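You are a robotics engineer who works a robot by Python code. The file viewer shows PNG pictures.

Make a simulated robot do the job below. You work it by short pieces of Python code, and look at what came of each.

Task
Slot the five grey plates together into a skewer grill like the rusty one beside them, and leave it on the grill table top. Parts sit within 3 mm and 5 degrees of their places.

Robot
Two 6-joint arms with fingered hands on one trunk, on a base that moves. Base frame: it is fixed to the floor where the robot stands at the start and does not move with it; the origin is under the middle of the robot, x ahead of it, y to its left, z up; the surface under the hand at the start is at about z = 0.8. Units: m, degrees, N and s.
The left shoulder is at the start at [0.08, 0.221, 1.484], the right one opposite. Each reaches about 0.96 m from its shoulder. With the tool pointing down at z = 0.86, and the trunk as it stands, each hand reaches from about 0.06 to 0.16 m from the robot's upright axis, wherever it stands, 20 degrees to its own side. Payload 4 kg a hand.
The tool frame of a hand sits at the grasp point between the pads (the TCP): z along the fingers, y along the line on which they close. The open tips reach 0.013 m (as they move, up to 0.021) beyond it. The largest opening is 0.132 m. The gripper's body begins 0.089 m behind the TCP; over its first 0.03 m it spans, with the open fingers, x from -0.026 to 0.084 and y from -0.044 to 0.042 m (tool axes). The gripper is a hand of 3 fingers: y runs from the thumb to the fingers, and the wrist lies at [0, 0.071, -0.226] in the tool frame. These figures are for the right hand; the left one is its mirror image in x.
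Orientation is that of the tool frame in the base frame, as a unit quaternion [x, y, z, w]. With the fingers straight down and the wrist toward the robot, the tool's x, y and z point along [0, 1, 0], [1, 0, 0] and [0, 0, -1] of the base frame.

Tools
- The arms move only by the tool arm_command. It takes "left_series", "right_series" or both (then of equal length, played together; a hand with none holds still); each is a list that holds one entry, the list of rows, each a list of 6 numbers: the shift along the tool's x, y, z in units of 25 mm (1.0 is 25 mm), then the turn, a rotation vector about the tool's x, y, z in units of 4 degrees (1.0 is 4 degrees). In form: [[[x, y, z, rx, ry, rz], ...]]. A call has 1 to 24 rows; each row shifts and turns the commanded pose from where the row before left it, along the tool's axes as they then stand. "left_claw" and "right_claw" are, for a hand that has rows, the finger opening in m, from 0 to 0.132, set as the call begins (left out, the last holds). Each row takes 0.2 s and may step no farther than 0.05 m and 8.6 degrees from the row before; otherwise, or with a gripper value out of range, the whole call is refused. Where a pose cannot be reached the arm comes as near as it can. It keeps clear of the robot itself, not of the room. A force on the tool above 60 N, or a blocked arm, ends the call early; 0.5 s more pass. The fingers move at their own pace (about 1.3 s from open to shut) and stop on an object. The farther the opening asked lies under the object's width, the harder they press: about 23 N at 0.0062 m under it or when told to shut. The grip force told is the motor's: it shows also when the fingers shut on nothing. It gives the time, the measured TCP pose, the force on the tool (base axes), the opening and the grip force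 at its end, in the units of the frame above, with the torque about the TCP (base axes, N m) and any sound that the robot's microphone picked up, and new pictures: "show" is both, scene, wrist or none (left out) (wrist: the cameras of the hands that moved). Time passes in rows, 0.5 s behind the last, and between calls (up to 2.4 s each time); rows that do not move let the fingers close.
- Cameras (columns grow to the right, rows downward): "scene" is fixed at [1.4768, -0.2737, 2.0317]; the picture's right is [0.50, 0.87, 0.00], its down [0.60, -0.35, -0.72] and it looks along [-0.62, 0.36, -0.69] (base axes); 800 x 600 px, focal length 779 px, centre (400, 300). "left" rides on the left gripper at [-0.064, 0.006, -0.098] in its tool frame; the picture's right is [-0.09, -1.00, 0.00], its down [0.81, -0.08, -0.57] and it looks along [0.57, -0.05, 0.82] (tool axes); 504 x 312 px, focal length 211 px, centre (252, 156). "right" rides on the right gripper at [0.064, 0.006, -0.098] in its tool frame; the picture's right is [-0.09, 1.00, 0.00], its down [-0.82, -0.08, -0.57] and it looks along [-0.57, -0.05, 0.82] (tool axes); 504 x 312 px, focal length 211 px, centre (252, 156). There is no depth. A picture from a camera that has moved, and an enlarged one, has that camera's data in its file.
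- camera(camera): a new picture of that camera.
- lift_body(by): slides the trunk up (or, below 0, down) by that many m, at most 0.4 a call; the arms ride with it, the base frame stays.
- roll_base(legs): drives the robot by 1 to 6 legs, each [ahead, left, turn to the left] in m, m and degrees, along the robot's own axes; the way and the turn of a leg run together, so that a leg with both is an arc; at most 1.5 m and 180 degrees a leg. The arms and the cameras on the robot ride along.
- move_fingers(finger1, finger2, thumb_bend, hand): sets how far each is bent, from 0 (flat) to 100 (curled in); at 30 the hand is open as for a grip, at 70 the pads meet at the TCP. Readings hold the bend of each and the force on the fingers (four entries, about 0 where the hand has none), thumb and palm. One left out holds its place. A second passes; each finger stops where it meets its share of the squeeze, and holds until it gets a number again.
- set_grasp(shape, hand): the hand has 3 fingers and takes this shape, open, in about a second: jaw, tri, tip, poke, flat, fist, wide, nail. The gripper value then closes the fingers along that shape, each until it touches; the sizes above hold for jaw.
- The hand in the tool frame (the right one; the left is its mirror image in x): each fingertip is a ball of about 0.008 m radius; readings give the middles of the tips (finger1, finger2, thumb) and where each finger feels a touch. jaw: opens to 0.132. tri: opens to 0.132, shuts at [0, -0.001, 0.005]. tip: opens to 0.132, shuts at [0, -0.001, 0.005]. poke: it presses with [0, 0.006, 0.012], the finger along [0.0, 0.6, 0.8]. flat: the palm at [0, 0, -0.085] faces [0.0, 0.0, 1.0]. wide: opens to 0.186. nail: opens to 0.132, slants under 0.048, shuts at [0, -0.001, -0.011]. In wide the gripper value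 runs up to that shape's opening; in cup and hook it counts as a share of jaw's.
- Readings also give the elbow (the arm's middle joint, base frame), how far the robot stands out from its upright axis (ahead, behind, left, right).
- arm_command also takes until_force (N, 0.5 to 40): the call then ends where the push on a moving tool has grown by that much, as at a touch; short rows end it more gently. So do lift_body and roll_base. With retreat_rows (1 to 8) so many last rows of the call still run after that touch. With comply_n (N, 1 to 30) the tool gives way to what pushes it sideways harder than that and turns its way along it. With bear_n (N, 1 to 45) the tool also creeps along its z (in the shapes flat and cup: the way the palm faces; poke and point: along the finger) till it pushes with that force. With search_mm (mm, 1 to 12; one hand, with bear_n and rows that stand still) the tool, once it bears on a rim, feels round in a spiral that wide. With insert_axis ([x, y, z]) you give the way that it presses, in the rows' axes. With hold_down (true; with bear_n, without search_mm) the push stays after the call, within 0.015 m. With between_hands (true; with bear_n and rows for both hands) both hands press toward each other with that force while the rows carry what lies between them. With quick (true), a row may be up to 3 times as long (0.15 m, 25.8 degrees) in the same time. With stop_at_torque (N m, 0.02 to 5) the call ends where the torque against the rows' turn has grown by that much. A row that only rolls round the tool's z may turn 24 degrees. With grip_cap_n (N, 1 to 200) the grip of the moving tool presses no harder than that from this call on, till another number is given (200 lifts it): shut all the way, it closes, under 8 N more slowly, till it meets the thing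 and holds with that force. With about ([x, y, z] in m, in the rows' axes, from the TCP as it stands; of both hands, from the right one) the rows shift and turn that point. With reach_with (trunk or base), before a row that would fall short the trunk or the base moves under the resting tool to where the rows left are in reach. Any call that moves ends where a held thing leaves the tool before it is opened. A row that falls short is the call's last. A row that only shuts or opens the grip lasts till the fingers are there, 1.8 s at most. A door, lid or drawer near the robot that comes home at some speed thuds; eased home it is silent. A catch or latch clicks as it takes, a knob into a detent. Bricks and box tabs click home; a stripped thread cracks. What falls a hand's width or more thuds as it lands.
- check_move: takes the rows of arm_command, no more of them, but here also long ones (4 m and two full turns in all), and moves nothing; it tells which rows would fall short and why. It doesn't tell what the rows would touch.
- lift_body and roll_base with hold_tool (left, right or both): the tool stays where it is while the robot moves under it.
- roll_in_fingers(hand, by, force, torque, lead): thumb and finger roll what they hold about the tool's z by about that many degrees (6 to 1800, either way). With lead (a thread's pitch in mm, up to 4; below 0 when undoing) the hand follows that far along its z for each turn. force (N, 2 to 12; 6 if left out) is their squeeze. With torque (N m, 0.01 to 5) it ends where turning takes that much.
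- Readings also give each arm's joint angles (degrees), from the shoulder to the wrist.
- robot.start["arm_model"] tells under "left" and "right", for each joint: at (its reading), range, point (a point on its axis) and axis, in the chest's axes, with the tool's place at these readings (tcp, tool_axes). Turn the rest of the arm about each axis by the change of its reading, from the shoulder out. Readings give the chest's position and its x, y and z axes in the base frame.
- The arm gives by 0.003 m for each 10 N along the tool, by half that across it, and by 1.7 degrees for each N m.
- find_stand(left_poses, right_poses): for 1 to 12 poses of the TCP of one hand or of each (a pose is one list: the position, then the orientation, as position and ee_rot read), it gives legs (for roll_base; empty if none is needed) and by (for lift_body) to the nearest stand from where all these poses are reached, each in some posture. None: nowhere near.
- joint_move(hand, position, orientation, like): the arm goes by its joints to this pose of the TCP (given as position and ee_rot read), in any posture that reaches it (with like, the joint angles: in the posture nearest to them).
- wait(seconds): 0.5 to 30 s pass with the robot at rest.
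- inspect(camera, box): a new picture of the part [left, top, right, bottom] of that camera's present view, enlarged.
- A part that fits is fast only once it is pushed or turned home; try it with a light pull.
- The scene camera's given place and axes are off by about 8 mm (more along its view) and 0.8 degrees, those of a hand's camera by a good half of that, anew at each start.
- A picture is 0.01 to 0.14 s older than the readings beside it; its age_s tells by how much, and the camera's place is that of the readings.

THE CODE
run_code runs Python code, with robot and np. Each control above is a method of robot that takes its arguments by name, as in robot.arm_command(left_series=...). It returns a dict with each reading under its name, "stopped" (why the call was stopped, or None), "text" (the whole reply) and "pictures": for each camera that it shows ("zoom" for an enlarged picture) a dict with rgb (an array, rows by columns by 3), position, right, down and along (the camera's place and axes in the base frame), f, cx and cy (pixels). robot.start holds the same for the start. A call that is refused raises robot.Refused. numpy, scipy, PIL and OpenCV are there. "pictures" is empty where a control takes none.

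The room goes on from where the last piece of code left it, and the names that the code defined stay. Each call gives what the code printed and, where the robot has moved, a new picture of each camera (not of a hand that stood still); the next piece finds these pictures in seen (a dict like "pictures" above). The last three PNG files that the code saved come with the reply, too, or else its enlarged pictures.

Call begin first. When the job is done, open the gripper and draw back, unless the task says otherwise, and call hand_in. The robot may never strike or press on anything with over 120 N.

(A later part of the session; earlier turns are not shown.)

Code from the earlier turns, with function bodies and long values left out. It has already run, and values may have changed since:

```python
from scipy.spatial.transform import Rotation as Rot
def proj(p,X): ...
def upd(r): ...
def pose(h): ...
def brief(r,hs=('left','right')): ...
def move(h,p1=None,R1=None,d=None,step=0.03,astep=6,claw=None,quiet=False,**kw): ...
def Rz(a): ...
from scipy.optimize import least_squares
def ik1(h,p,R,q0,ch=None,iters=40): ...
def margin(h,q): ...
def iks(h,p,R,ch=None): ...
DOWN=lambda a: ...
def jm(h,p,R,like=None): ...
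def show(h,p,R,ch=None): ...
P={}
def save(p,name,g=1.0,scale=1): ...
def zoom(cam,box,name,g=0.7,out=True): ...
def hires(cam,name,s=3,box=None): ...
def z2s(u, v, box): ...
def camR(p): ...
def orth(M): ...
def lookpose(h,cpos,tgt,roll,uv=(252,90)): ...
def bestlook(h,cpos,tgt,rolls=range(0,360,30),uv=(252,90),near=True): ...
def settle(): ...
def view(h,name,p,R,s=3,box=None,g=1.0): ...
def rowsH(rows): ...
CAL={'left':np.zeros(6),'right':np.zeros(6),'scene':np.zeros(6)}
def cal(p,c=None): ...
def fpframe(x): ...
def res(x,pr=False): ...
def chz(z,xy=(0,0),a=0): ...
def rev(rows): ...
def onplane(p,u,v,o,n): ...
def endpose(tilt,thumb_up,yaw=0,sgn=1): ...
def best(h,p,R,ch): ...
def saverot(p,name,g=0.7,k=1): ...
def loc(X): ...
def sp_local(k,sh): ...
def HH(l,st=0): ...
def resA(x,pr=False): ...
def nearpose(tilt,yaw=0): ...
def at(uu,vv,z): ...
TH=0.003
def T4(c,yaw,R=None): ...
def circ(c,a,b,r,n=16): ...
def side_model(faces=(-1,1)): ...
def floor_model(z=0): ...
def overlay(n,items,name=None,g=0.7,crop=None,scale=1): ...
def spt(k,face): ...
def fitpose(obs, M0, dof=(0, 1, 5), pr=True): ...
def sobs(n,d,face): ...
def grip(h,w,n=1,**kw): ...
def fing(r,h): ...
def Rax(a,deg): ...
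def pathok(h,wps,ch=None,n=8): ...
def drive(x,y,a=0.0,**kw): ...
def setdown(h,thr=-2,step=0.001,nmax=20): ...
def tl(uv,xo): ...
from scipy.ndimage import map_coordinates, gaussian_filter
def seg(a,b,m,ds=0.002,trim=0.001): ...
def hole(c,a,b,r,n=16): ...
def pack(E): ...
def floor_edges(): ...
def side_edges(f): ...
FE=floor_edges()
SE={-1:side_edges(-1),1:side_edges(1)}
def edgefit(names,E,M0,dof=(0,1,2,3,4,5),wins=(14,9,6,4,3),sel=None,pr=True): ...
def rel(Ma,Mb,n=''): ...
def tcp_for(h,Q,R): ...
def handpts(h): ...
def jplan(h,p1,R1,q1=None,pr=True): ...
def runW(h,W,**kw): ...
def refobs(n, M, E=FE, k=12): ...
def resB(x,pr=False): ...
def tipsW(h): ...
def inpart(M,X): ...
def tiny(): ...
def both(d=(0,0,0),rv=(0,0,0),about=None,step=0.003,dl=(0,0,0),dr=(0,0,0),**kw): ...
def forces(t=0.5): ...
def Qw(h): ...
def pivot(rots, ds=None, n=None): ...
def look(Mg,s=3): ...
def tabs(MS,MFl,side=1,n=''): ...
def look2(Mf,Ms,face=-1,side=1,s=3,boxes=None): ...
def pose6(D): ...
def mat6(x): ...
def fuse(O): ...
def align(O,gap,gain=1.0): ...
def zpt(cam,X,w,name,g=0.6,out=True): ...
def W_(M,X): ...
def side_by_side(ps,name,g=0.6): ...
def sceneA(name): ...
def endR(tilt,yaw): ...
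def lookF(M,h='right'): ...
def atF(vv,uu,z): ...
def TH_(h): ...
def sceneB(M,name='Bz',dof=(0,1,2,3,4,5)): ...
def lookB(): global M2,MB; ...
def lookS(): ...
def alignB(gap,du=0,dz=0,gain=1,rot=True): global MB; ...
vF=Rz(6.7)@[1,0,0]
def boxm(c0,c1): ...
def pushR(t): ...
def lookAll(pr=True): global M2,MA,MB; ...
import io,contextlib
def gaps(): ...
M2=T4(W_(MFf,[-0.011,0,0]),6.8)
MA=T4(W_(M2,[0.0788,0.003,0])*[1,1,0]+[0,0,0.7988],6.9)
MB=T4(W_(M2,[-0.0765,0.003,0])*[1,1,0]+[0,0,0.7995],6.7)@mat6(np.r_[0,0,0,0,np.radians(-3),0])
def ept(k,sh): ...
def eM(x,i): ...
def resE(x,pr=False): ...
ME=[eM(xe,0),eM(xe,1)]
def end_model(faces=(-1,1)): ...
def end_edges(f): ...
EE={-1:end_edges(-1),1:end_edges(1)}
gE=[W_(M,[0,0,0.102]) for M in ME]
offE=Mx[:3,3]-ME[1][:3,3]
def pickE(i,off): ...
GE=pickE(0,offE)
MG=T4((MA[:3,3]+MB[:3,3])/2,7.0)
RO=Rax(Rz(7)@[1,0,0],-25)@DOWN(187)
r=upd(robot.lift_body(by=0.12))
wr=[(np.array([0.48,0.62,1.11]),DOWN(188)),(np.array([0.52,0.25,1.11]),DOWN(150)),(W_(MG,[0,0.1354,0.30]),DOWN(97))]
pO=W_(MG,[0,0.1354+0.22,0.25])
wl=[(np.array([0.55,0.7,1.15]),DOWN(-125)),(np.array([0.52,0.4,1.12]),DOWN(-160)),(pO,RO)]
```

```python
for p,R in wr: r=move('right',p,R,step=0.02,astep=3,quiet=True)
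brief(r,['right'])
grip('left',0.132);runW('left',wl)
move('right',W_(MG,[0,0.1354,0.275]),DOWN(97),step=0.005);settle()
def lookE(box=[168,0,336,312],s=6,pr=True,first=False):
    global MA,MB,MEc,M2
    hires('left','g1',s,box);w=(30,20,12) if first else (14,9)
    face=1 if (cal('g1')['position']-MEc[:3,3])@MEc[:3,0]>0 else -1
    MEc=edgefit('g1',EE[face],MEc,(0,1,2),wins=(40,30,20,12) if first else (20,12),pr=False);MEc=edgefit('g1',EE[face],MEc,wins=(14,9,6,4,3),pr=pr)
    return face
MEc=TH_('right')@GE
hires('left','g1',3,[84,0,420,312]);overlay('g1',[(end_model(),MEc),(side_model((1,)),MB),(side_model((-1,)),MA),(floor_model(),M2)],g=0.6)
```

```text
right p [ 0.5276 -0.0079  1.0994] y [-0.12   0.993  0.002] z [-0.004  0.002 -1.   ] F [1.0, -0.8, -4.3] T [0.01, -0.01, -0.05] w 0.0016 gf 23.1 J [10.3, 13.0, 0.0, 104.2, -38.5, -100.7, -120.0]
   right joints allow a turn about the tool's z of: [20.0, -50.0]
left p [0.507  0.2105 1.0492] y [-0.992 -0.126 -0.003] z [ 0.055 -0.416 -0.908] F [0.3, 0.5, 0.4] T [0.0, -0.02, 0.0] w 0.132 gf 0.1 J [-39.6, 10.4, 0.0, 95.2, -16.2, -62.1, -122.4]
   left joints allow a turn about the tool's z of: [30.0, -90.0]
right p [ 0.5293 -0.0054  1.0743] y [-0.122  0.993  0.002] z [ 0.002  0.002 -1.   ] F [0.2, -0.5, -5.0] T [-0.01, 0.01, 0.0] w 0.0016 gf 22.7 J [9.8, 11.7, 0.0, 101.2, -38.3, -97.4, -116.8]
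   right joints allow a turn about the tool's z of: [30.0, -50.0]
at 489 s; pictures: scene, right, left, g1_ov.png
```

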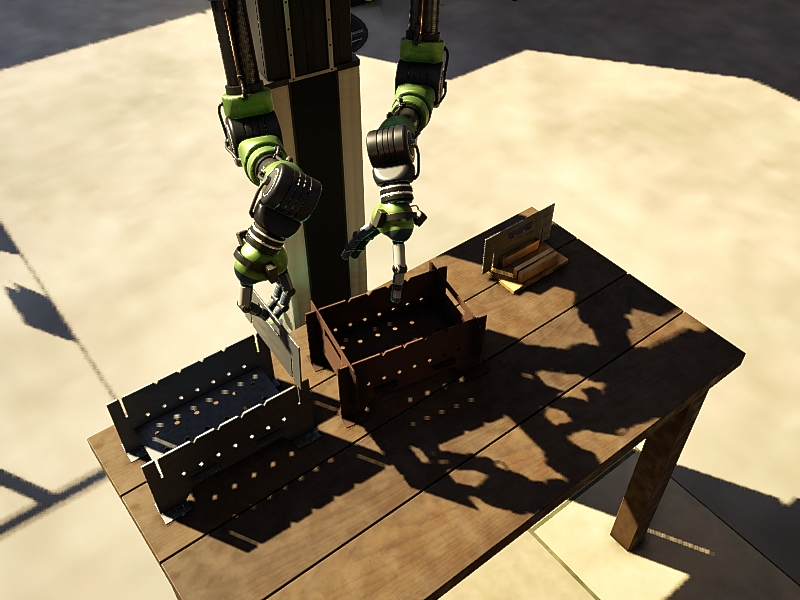

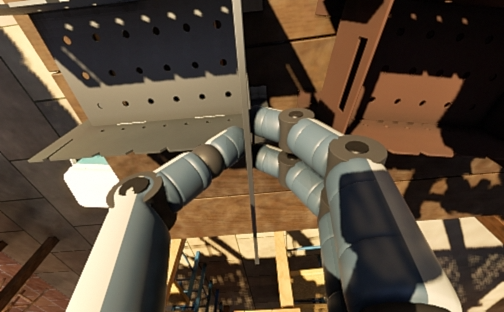

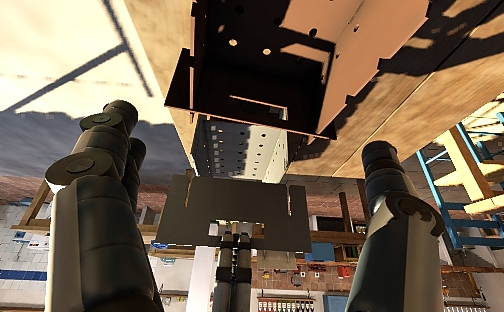

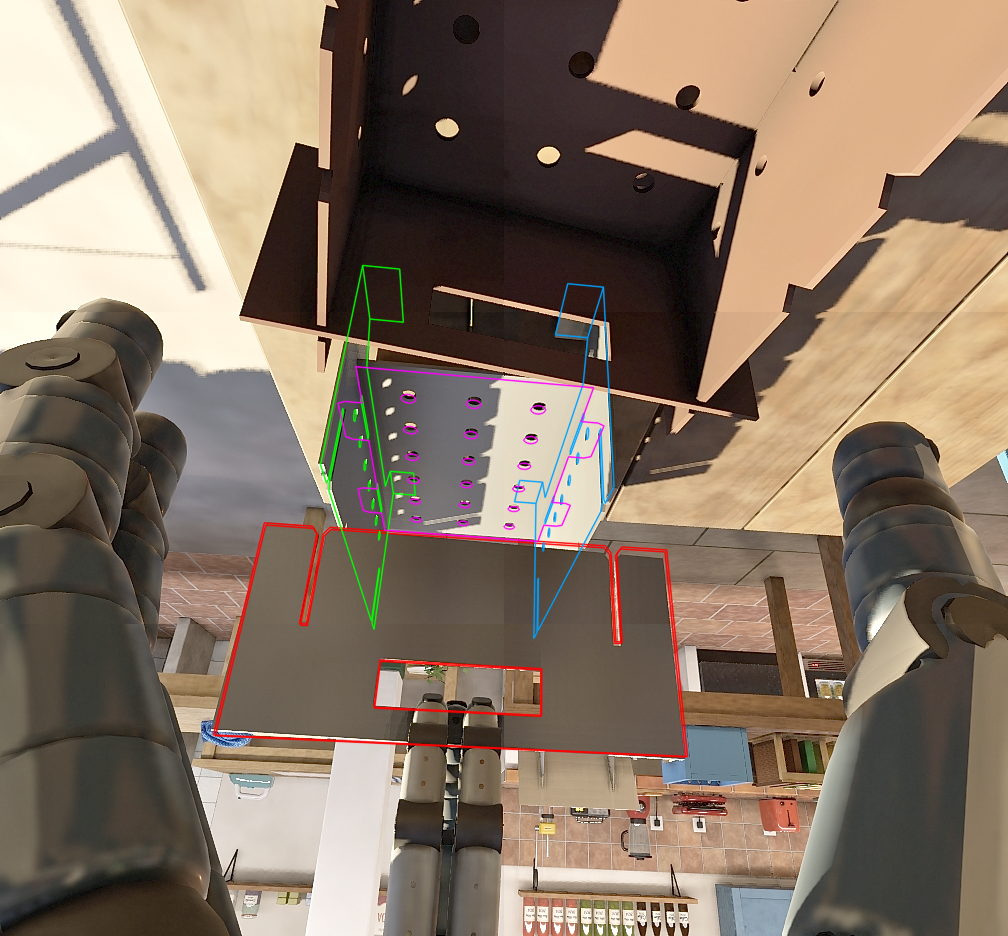

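```python
face=lookE([168,104,336,260],first=True);print(face)
GE=np.linalg.inv(TH_('right'))@MEc
def placeE(tgt,step=0.003):
    global MEc
    Tn=tgt@np.linalg.inv(MEc)@TH_('right');p,R=pose('right');print('move vuz mm',((Tn[:3,3]-p)@Rz(7)*1000).round(1),'rot',np.degrees(Rot.from_matrix(Tn[:3,:3]@R.T).as_rotvec()).round(2))
    move('right',Tn[:3,3],Tn[:3,:3],step=step,astep=0.5,quiet=True);MEc=tgt.copy()
yE=np.round((Rot.from_matrix(MEc[:3,:3]).as_euler('ZYX',degrees=True)[0]-7)/90)*90;print(yE)
placeE(MG@T4([0,0.1354,0.157],yE));settle()
face=lookE([168,104,336,260]);rel(MG,MEc)
def crossings(su,z=0.15):
    ims=[zpt('left',W_(MG,[sv*0.079,su*0.1354,z]),84,'z',out=False) for sv in (-1,1)]+[zpt('right',W_(MG,[0.079,su*0.1354,z]),84,'z',out=False)]
    side_by_side(ims,'zz',0.6)
    q=zpt('scene',W_(MG,[0,su*0.1354,z]),133,'zs',0.6)
crossings(1)
```

```text
['g1'] n 250 in 216 med 0.32 pos [ 0.5312 -0.0126  0.9733] zyx [-85.08  -3.69   0.44]
-1
-90.0
move vuz mm [ -2.8  -0.3 -16.8] rot [3.62 0.82 2.07]
['g1'] n 247 in 195 med 0.32 pos [ 0.5266 -0.008   0.9559] zyx [-82.95  -1.17   0.11]
 rel mm [ -0.66 134.28 156.73] zyx [-89.95  -1.17   0.11]
at 491 s; pictures: scene, right, zz.png, zs.png
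```

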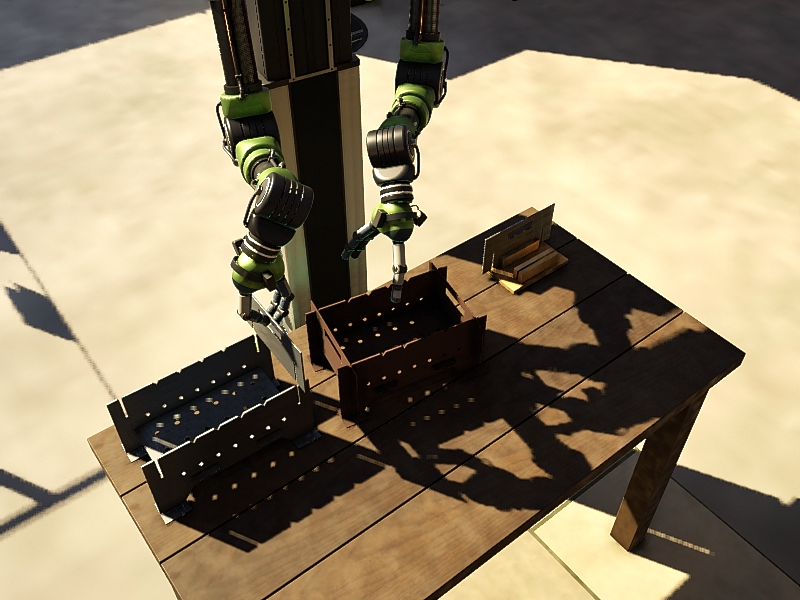

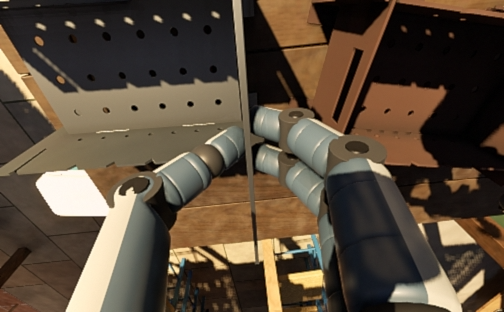

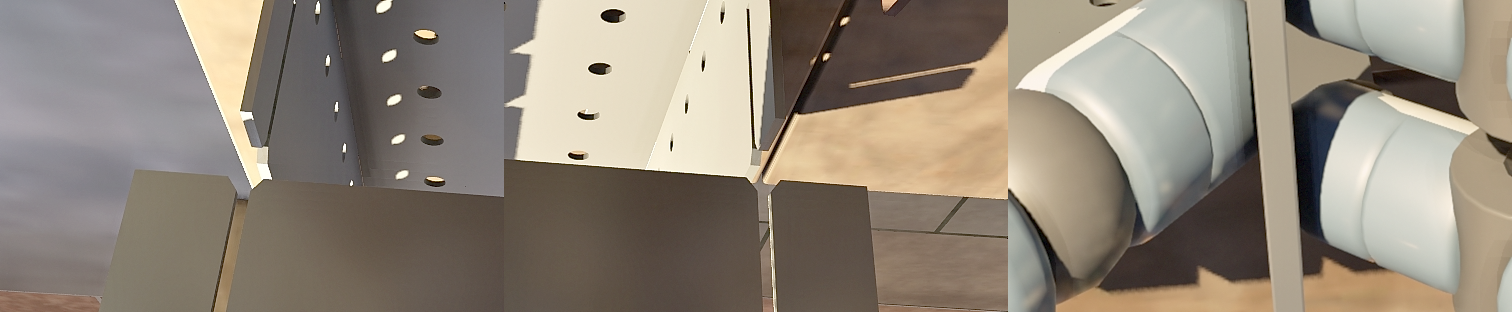

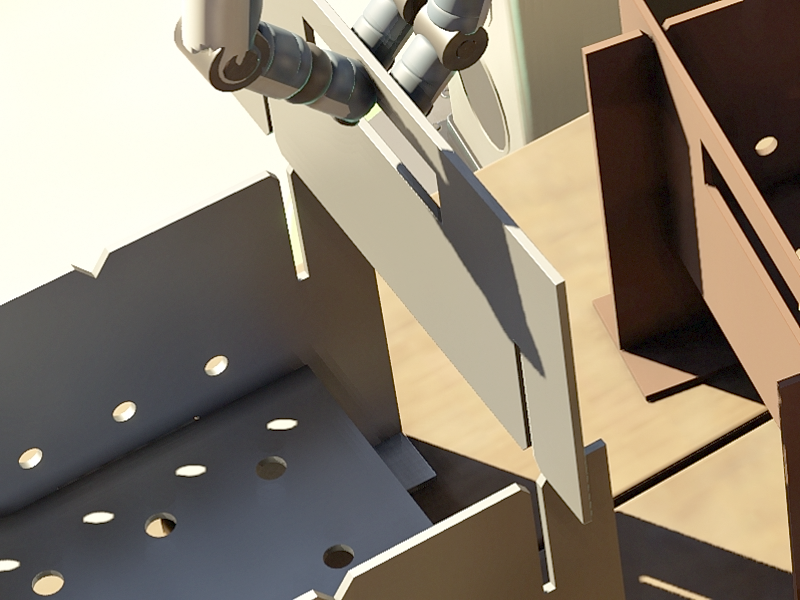

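```python
def xformE(E,D): return (E[0]@D[:3,:3].T+D[:3,3],E[1]@D[:3,:3].T,E[2]@D[:3,:3].T)
def catE(Es): return tuple(np.concatenate([E[i] for E in Es]) for i in range(3))
def selE(E,f): k=f(E[0]);return tuple(a[k] for a in E)
def topE(L=0.1604):
    E=[]
    for s in (1,-1):
        for a,b in [(0.032,0.058),(0.078,0.128),(0.143,L)]:
            for f in (1,-1): E+=seg((f*TH/2,s*a,0.15),(f*TH/2,s*b,0.15),(-f,0,0),0.003)
    return pack(E)
def asmE(campos):
    Es=[xformE(FE,np.linalg.inv(MG)@M2)]
    for M in (MA,MB):
        f=1 if (campos-M[:3,3])@M[:3,0]>0 else -1;Es.append(xformE(SE[f],np.linalg.inv(MG)@M))
    return catE(Es)
def register(n,dof=(0,1,2),wins=(20,12,7,4,3)):
    p=P[n];c=cal(n);M=edgefit(n,asmE(c['position']),MG,dof,wins=wins)
    D=MG@np.linalg.inv(M);R=D[:3,:3]@camR(c);q=dict(c);q['position']=W_(D,c['position']);q['right'],q['down'],q['along']=R.T;q['cam']='reg';P[n+'r']=q;return n+'r'
CAL['reg']=np.zeros(6)
def edgeobs(c,E,M,w):
    X,Tn,Mn=E;im=gaussian_filter(255*(c['rgb']/255.)**0.7,(0.9,0.9,0));f=lambda Y:proj(c,Y@M[:3,:3].T+M[:3,3])
    uv=f(X);t=f(X+Tn*1e-4)-uv;n=np.stack([-t[:,1],t[:,0]],1);n/=np.linalg.norm(n,axis=1)[:,None];n*=-np.sign(((f(X+Mn*1e-4)-uv)*n).sum(1))[:,None]
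    ds=np.arange(-w-1,w+1.01,0.5);pts=uv[:,None]+ds[None,:,None]*n[:,None]-0.5
    ok=(pts[...,0].min(1)>1)&(pts[...,1].min(1)>1)&(pts[...,0].max(1)<im.shape[1]-2)&(pts[...,1].max(1)<im.shape[0]-2)
    pr_=np.stack([map_coordinates(im[...,ch],[pts[...,1],pts[...,0]],order=1,mode='nearest') for ch in range(3)],-1)
    g=np.linalg.norm(pr_[:,2:]-pr_[:,:-2],axis=-1);dd=ds[1:-1];I=[];D=[]
    for i in np.where(ok)[0]:
        gi=g[i];th=max(3.5,0.12*gi.max());pk=np.where((gi[1:-1]>=gi[:-2])&(gi[1:-1]>gi[2:])&(gi[1:-1]>th))[0]+1
        if len(pk)==0: continue
        k=pk[0];I.append(i);D.append(dd[k]+0.25*(gi[k-1]-gi[k+1])/(gi[k-1]-2*gi[k]+gi[k+1]))
    I=np.array(I,int);return c,X[I],n[I],uv[I]+n[I]*np.array(D)[:,None]
def multifit(names,EF,M,wins=(20,14,9,6,4,3)):
    for w in wins:
        obs=[]
        for n in names:
            c=cal(n);f=1 if (c['position']-M[:3,3])@M[:3,0]>0 else -1;obs.append(edgeobs(c,EF[f],M,w))
        Mb=M
        def rs(x,split=False):
            Mx=Mb@mat6(x);L=[((proj(c,Y@Mx[:3,:3].T+Mx[:3,3])-tg)*n).sum(1) for c,Y,n,tg in obs];return L if split else np.concatenate(L)
        s=least_squares(rs,np.zeros(6),x_scale=0.01,loss='cauchy',f_scale=max(1,w/4));M=Mb@mat6(s.x)
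    print([(len(e),np.median(np.abs(e)).round(2)) for e in rs(s.x,True)]);return M
def report(su):
    for nm,M in (('B',MB),('A',MA)):
        X=[W_(MEc,[0,s*0.0798,0]) for s in (1,-1)];L=min((inpart(M,x) for x in X),key=lambda l:abs(l[0]))
        print(nm,'mouth dv,du,height over top mm',np.round([L[0]*1000,(L[1]-su*0.1354)*1000,(L[2]-0.15)*1000],1),end='; ')
    print('zyx',Rot.from_matrix(MG[:3,:3].T@MEc[:3,:3]).as_euler('ZYX',degrees=True).round(2))
def measureE(su,box=[168,104,336,260],ov=True):
    global MEc
    hires('left','g1',6,box);zpt('scene',W_(MG,[0,su*0.06,0.12]),240,'zs',out=False)
    a=register('g1');b=register('zs');MEc=multifit([a,b],EE,MEc);report(su)
    if ov:
        for n in (a,b): overlay(n,[(end_model(),MEc),(side_model(),MB),(side_model(),MA),(floor_model(),M2)],g=0.6)
    else: tiny()
measureE(1)
```

```text
['g1'] n 559 in 345 med 0.68 pos [ 0.5438 -0.1387  0.7979] zyx [7. 0. 0.]
['zs'] n 669 in 337 med 0.98 pos [ 0.5401 -0.1398  0.7933] zyx [7. 0. 0.]
[(244, np.float64(0.55)), (240, np.float64(1.28))]
B mouth dv,du,height over top mm [-1.2 -2.6  8.5]; A mouth dv,du,height over top mm [-0.5 -2.4  9. ]; zyx [-89.43  -1.69   0.29]
at 491 s; pictures: g1r_ov.png, zsr_ov.png
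```

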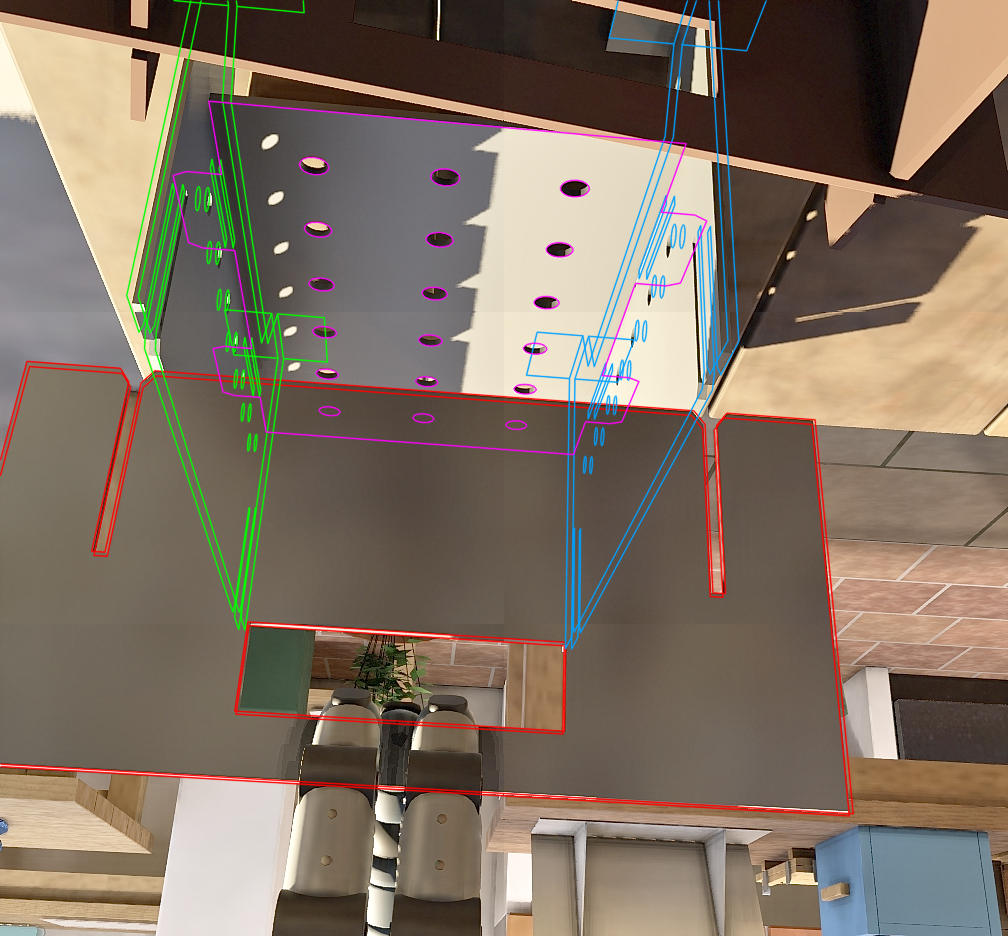

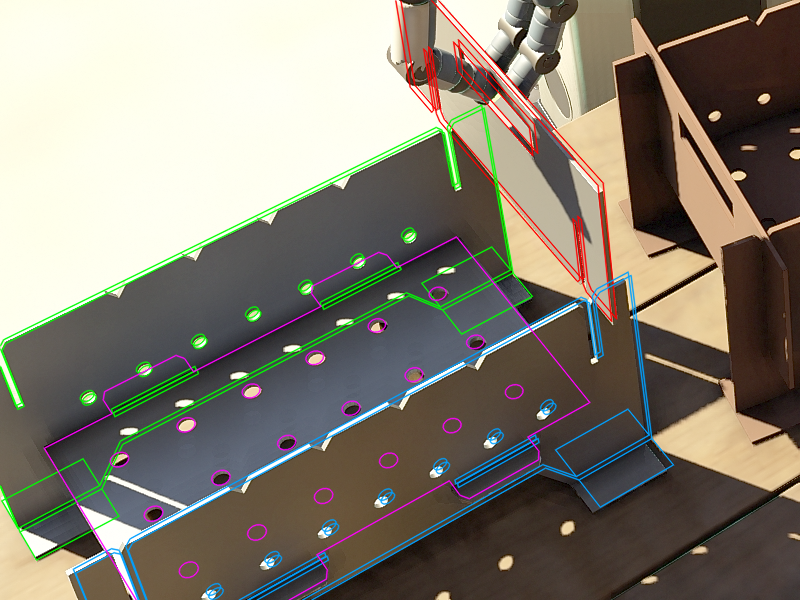

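```python
KF,KS,KE=1.0035,0.996,1.0015
FE0,SE0,EE0=FE,SE,EE
FE=(FE0[0]*KF,)+FE0[1:];SE={f:(SE0[f][0]*[1,KS,1],)+SE0[f][1:] for f in SE0};EE={f:(EE0[f][0]*[1,KE,1],)+EE0[f][1:] for f in EE0}
_sm,_fm,_em=side_model,floor_model,end_model
side_model=lambda faces=(-1,1):[p*[1,KS,1] for p in _sm(faces)]
floor_model=lambda:[p*KF for p in _fm()]
end_model=lambda faces=(-1,1):[p*[1,KE,1] for p in _em(faces)]
US=0.1354*KS
def setasm(sp=0.1578,du=0):
    global MA,MB,M2
    MA=MG@T4([sp/2,du/2,0],0);MB=MG@T4([-sp/2,-du/2,0],0);M2=MG@T4([0,0,0.058],0)
def report(su):
    for nm,M in (('B',MB),('A',MA)):
        X=[W_(MEc,[0,s*0.08,0]) for s in (1,-1)];L=min((inpart(M,x) for x in X),key=lambda l:abs(l[0]))
        print(nm,'mouth dv,du,height over top mm',np.round([L[0]*1000,(L[1]-su*US)*1000,(L[2]-0.15)*1000],1),end='; ')
    print('zyx',Rot.from_matrix(MG[:3,:3].T@MEc[:3,:3]).as_euler('ZYX',degrees=True).round(2))
setasm()
a=register('g1',(0,1,2,3,4,5));b=register('zs',(0,1,2,3,4,5))
for M,nm in ((MA,'A'),(MB,'B')): rel(M,multifit([a,b],SE,M,wins=(7,4,3)),nm)
MEc=multifit([a,b],EE,MEc);report(1)
overlay(a,[(end_model(),MEc),(side_model(),MB),(side_model(),MA),(floor_model(),M2)],g=0.6,crop=(0,100,900,650));overlay(b,[(end_model(),MEc),(side_model(),MB),(side_model(),MA),(floor_model(),M2)],g=0.6,crop=(300,50,750,450),scale=2)
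```

```text
['g1'] n 648 in 527 med 0.41 pos [ 0.5439 -0.1427  0.7983] zyx [ 6.78 -0.17 -0.01]
['zs'] n 777 in 631 med 0.35 pos [ 0.5399 -0.1419  0.7937] zyx [6.28 0.37 0.03]
[(176, np.float64(0.39)), (256, np.float64(0.32))]
A rel mm [ 0.19 -0.07  0.12] zyx [ 0.02 -0.08 -0.01]
[(168, np.float64(0.59)), (261, np.float64(0.33))]
B rel mm [-0.44  0.01  0.06] zyx [ 0.01  0.26 -0.06]
[(252, np.float64(0.61)), (263, np.float64(0.61))]
B mouth dv,du,height over top mm [-2.   1.2  7.9]; A mouth dv,du,height over top mm [0.2 2.  7.8]; zyx [-89.73  -0.88  -0.05]
at 491 s; pictures: g1r_ov.png, zsr_ov.png
```

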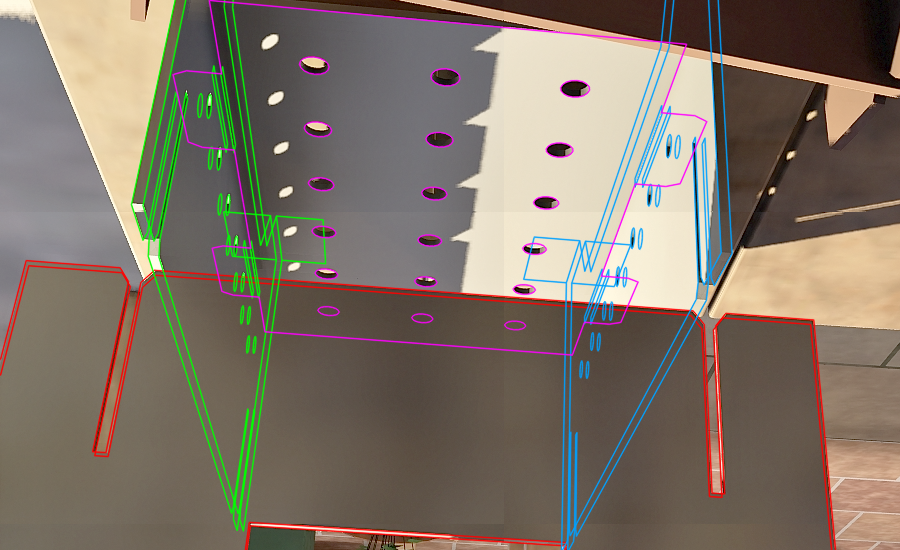

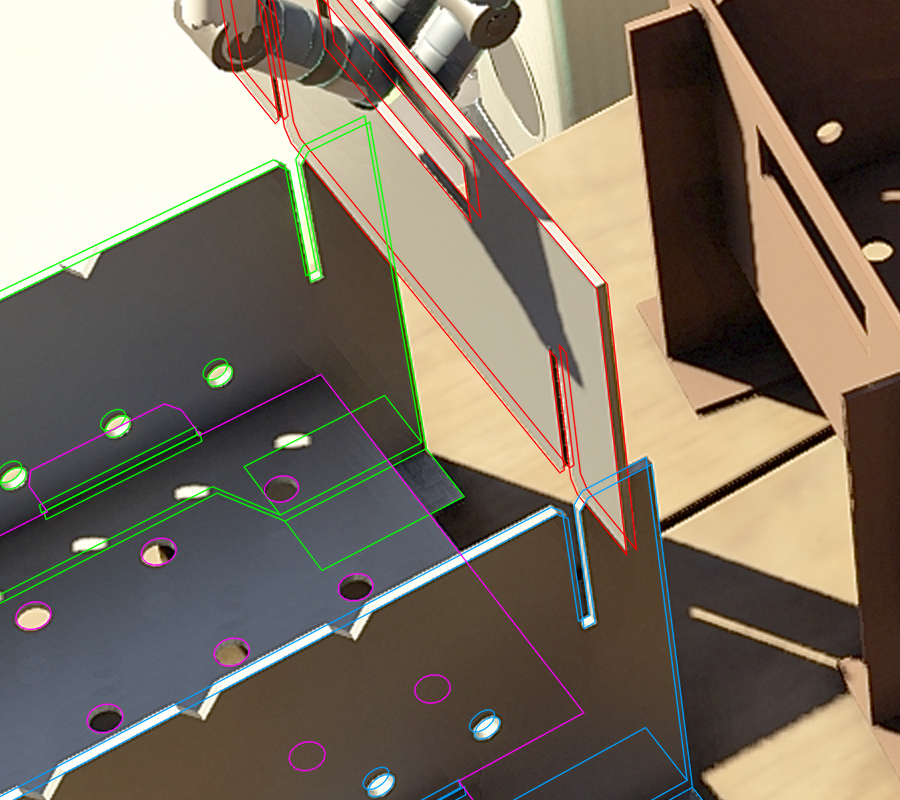

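```python
def measureE(su,box=[168,104,336,260],ov=False,sc=None):
    global MEc
    hires('left','g1',6,box);zpt('scene',W_(MG,[0,su*0.06,0.12]),240,'zs',out=False)
    with contextlib.redirect_stdout(io.StringIO()):
        a=register('g1',(0,1,2));a=register('g1',(0,1,2,3,4,5));b=register('zs',(0,1,2,3,4,5))
    MEc=multifit([a,b],EE,MEc);report(su)
    if ov:
        for n in (a,b): overlay(n,[(end_model(),MEc),(side_model(),MB),(side_model(),MA),(floor_model(),M2)],g=0.6)
    else: tiny()
placeE(MG@T4([0,US,0.152],-90)@mat6(np.r_[0,0,0,0,np.radians(-0.3),0]),step=0.002);r=settle();print(r['right_mean force']);measureE(1)
```

```text
move vuz mm [ 0.8 -2.6 -5.9] rot [ 0.58  0.02 -0.27]
[-0.03, -0.26, -5.04]
[(257, np.float64(0.59)), (262, np.float64(0.6))]
B mouth dv,du,height over top mm [-2.1 -0.3  1.7]; A mouth dv,du,height over top mm [0.1 1.4 0.3]; zyx [-89.42  -0.15  -0.5 ]
at 493 s; pictures: scene, right, none.png
```

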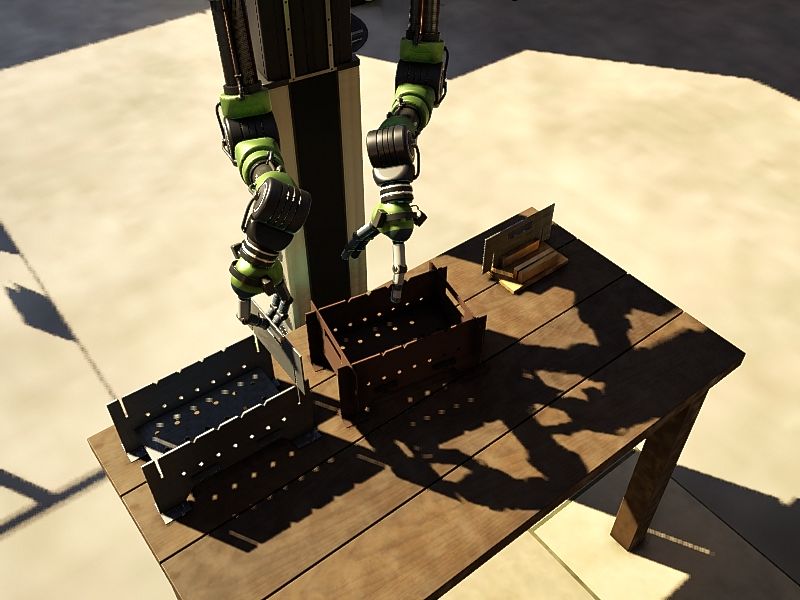

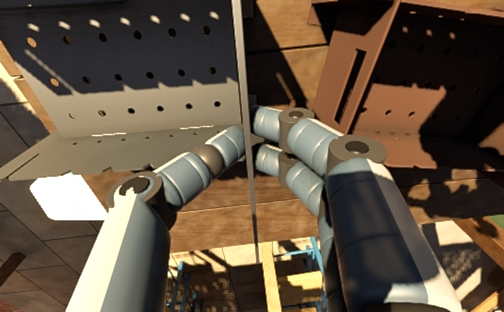

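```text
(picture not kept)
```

```python
def descend(n,d,lim=1.5):
    for k in range(n):
        move('right',d=[0,0,-d],step=0.002,quiet=True);r=upd(robot.wait(seconds=0.5));MEc[2,3]-=d
        F=np.array(r['right_mean force'])@Rz(7);print(k,round(r['right_position'][2],4),F.round(1),r['right_ft_torque'])
        if F[2]>lim: break
placeE(MG@T4([0,US,0.151],-90)@mat6(np.r_[0,0,0,0,np.radians(-0.15),0]),step=0.002);settle()
descend(5,0.003,-1.0);measureE(1,[168,78,336,234])
```

```text
move vuz mm [ 0.2 -0.6 -0. ] rot [ 0.06 -0.5  -0.58]
0 1.047 [-0.1  0.2 -4.4] [-0.02, 0.01, -0.01]
1 1.0433 [ 0.1  0.2 -5. ] [0.0, 0.01, 0.03]
2 1.0405 [-0.6 -0.  -4.9] [-0.02, -0.02, 0.03]
3 1.038 [ 0.2  0.  -4.9] [0.01, -0.03, 0.01]
4 1.0359 [-0.2  0.2 -4.7] [0.01, 0.03, -0.02]
[(261, np.float64(0.53)), (260, np.float64(0.54))]
B mouth dv,du,height over top mm [  0.2  -0.3 -13.4]; A mouth dv,du,height over top mm [  2.4  -0.5 -12.6]; zyx [-90.09   0.01   0.31]
at 501 s; pictures: scene, right, none.png
```

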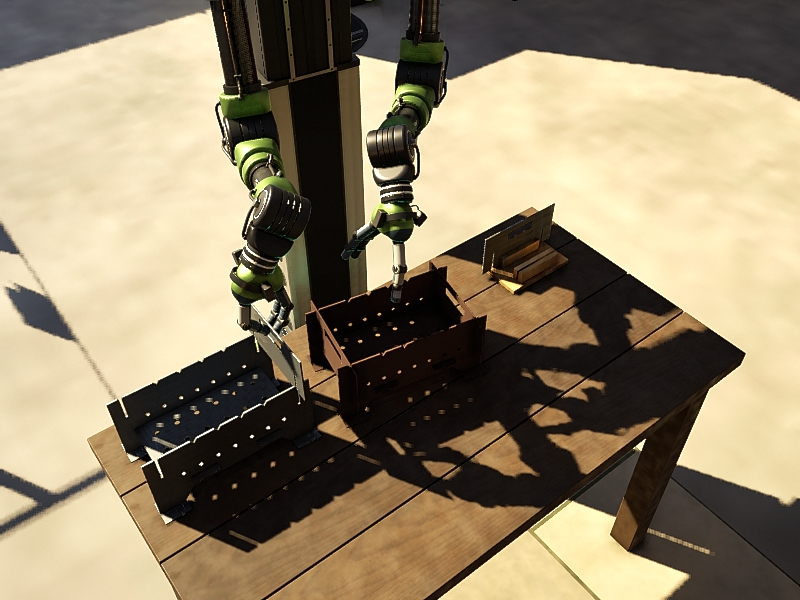

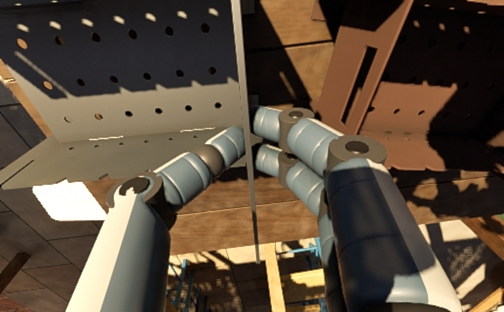

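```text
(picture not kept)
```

```python
move('right',d=-vF*0.0008,quiet=True)
descend(4,0.008,-1.0);measureE(1,[168,78,336,234])
```

```text
0 1.0265 [-0.  -0.4 -4.6] [0.0, 0.01, -0.01]
1 1.0198 [-0.5 -0.3 -4.7] [0.05, 0.01, 0.04]
2 1.01 [ 0.1 -0.4 -5. ] [-0.04, 0.03, 0.0]
3 1.0015 [-0.2 -0.1 -4.7] [0.01, -0.06, 0.01]
[(245, np.float64(0.5)), (251, np.float64(0.85))]
B mouth dv,du,height over top mm [ -0.6  -0.5 -47.5]; A mouth dv,du,height over top mm [  1.6  -0.7 -47.1]; zyx [-90.08  -0.54   0.11]
at 508 s; pictures: scene, right, none.png
```

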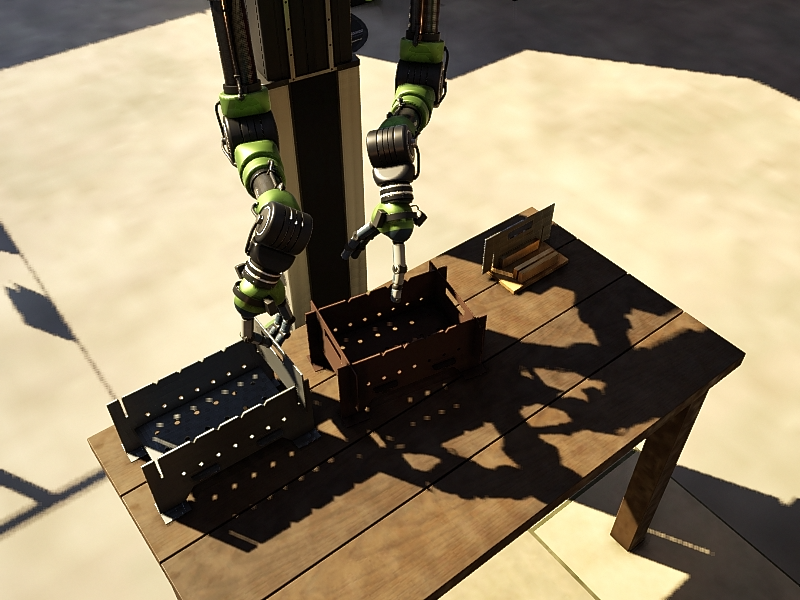

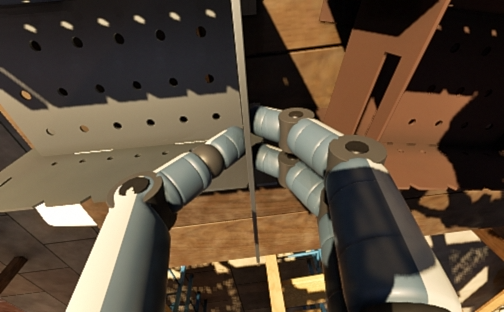

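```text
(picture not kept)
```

```python
move('right',d=-vF*0.0004,quiet=True)
descend(9,0.002,8.0);measureE(1,[168,78,336,234])
```

```text
0 1.0 [-0.2  0.  -4.8] [0.0, 0.01, 0.0]
1 0.999 [-0.3  0.4 -4.8] [-0.02, 0.01, 0.0]
2 0.9968 [ 0.3 -0.2 -4.7] [0.0, 0.01, -0.03]
3 0.9956 [ 0.4  0.1 -5.1] [-0.04, -0.02, -0.05]
4 0.9933 [ 0.9  0.3 -4. ] [-0.01, -0.03, 0.01]
5 0.9917 [2.4 0.  0.6] [-0.03, 0.0, -0.04]
6 0.992 [ 2.8 -0.2  5.4] [0.02, 0.05, -0.03]
7 0.9887 [6.5 0.1 3.1] [-0.02, 0.02, -0.01]
8 0.9844 [-0.2 -0.  -4.8] [0.02, -0.01, -0.03]
[(243, np.float64(0.45)), (242, np.float64(1.06))]
B mouth dv,du,height over top mm [  0.6   1.  -62.2]; A mouth dv,du,height over top mm [  2.8  -0.9 -63.4]; zyx [-90.7   -0.38  -0.42]
at 518 s; pictures: scene, right, none.png
```

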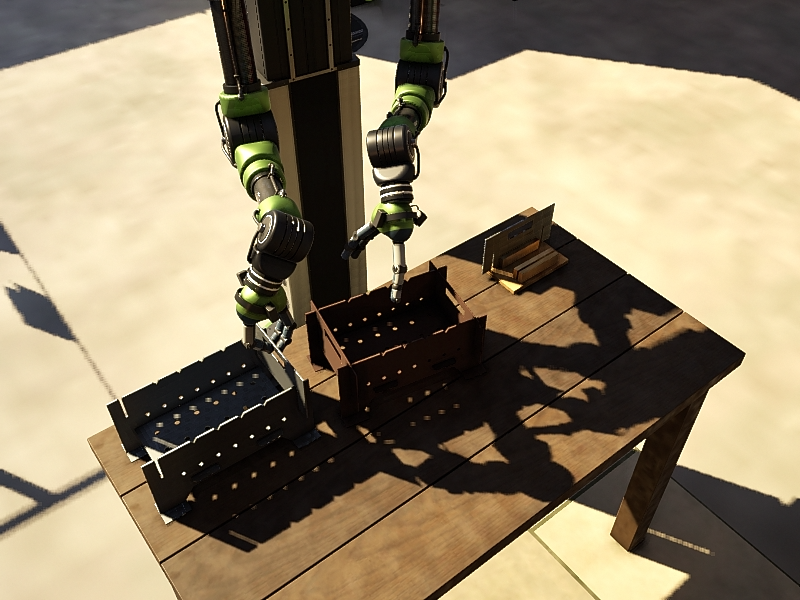

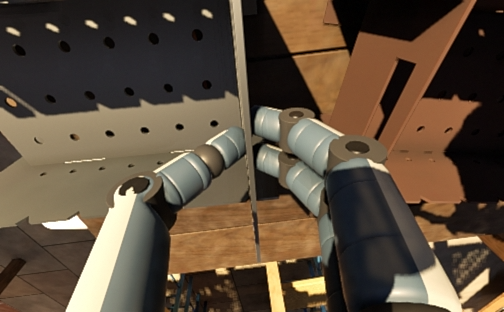

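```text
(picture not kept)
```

```python
descend(7,0.005,4.0);print('--');descend(8,0.0015,4.0);measureE(1,[168,78,336,234],ov=False)
save(P['zs'],'zs',0.6)
```

```text
0 0.9788 [ 0.  -0.3 -4.7] [0.0, -0.01, 0.0]
1 0.9738 [ 0.2 -1.  -4.5] [-0.02, -0.01, 0.01]
2 0.9688 [-0.1  0.1 -4.5] [-0.02, -0.03, -0.03]
3 0.9634 [-0.2 -0.6 -4.5] [-0.01, 0.0, 0.0]
4 0.9595 [-2.4 -0.3 -3.7] [0.0, 0.0, -0.02]
5 0.9542 [-2.4 -1.  -3.1] [-0.02, -0.01, 0.0]
6 0.9488 [-2.1 -1.7 -2.3] [-0.02, 0.03, 0.0]
--
0 0.9472 [-0.9 -3.1 -3.9] [-0.02, 0.04, -0.01]
1 0.9456 [-1.1 -2.9 -3.3] [0.02, 0.01, 0.02]
2 0.944 [ 0.7 -2.8 -4.2] [0.0, -0.01, -0.01]
3 0.9427 [-1.4 -3.8 -3.2] [-0.01, 0.01, -0.01]
4 0.9425 [-1.  -3.7 -1. ] [-0.01, 0.0, 0.02]
5 0.9423 [-1.6 -2.7  2.7] [0.05, 0.0, 0.04]
6 0.9428 [-2.3 -2.3  3.6] [-0.01, 0.01, 0.0]
7 0.9425 [-2.8 -1.9  7.6] [0.02, 0.03, -0.01]
[(171, np.float64(0.48)), (235, np.float64(0.85))]
B mouth dv,du,height over top mm [  -0.4    0.  -105.8]; A mouth dv,du,height over top mm [   1.8   -0.2 -105.7]; zyx [-90.09  -0.44   0.06]
at 536 s; pictures: scene, right, none.png, zs.png
```

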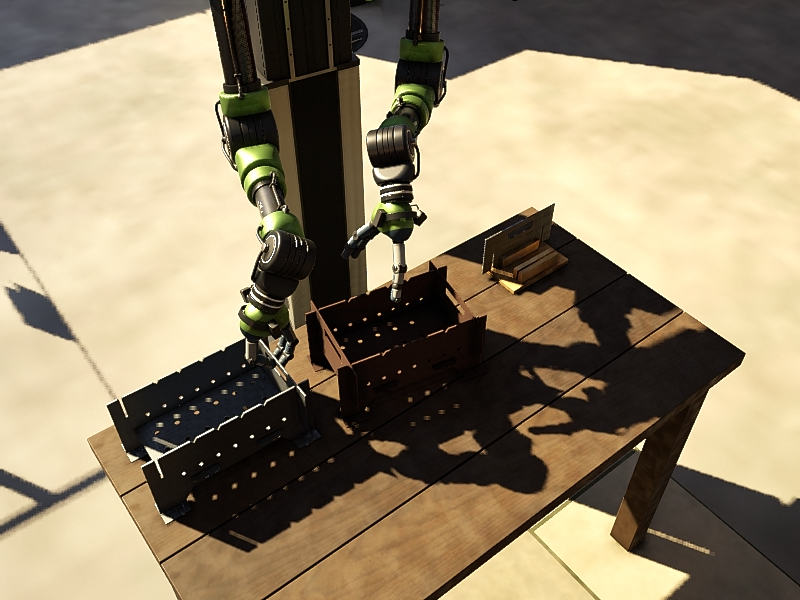

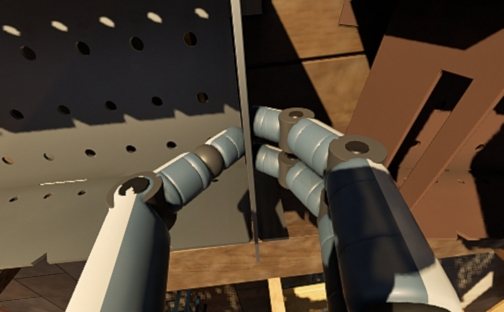

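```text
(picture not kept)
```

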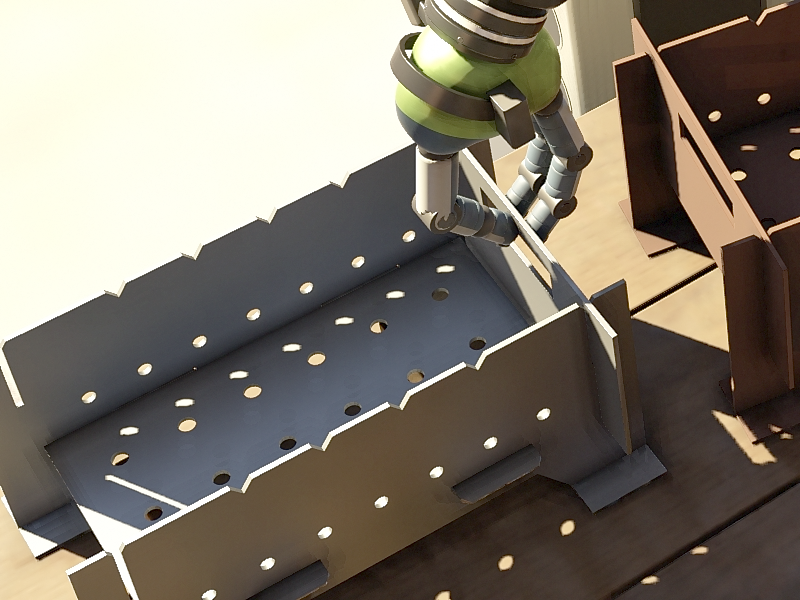

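```python
move('right',d=[0,0,0.002]+vF*0.0004,quiet=True);grip('right',0.012);grip('right',0.04);settle()
move('right',d=[0,0,0.12],step=0.015,until_force=3)
ME1=MEc.copy()
wl=[(np.array([0.52,0.4,1.14]),DOWN(-160)),(np.array([0.55,0.7,1.17]),DOWN(-125)),(np.array([0.42,1.0,1.2]),DOWN(-95))]
if pathok('left',wl): runW('left',wl)
wr=[(np.array([0.52,0.25,1.08]),DOWN(150)),(gE[1]+[0.02,-0.04,0.15],DOWN(188.4))]
if pathok('right',wr): runW('right',wr)
r=upd(robot.lift_body(by=-0.06));print(r['chest position'])
if pathok('right',[(gE[1]+[0,0,0.045],DOWN(188.4)),(gE[1],DOWN(188.4))]):
    move('right',gE[1]+offE+[0,0,0.045],DOWN(188.4),step=0.015);settle()
    Mx=ME[1].copy();Mx[:3,3]+=offE
    hires('right','g2',3,[168,0,336,312]);overlay('g2',[(end_model(),Mx)],g=0.7)
```

```text
right p [ 0.5279 -0.0071  1.0582] y [-0.142  0.987  0.069] z [-0.001  0.07  -0.998] F [-0.2, 0.4, 0.0] T [-0.02, -0.03, 0.0] w 0.0382 gf 0.0 J [12.1, 11.4, 0.0, 99.8, -33.5, -95.8, -117.8]
   right joints allow a turn about the tool's z of: [30.0, -50.0]
left margins [20, 17, 17] q [  46.   26.    0.  103.  -24.  -95. -151.]
left p [0.4188 1.0041 1.1969] y [-0.088 -0.996  0.004] z [-0.002 -0.004 -1.   ] F [0.6, -0.1, -0.2] T [0.03, 0.0, 0.0] w 0.132 gf 0.1 J [46.5, 25.4, 0.0, 103.4, -23.3, -95.2, -151.1]
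   left joints allow a turn about the tool's z of: [20.0, -40.0]
right margins [20, 26] q [ -61.   25.    0.   79.  -31.  -80. -128.]
right p [0.4023 0.6178 1.0673] y [-0.989 -0.15   0.005] z [-0.006  0.005 -1.   ] F [-0.2, 0.3, -0.4] T [0.02, -0.02, 0.02] w 0.0382 gf 0.1 J [-61.4, 24.5, 0.0, 81.5, -31.1, -80.7, -128.5]
   right joints allow a turn about the tool's z of: [70.0, -40.0]
[0.0014, 0.3619, 1.5013]
right margins [35, 42] q [ -65.   30.    0.   56.  -36.  -67. -114.]
right p [0.3847 0.6581 0.9568] y [-0.989 -0.147  0.   ] z [ 0.    -0.003 -1.   ] F [-0.3, 0.5, 0.0] T [-0.01, 0.03, 0.0] w 0.0382 gf 0.0 J [-65.0, 28.8, 0.0, 66.1, -34.3, -73.3, -119.4]
   right joints allow a turn about the tool's z of: [70.0, -40.0]
at 558 s; pictures: scene, right, left, g2_ov.png
```

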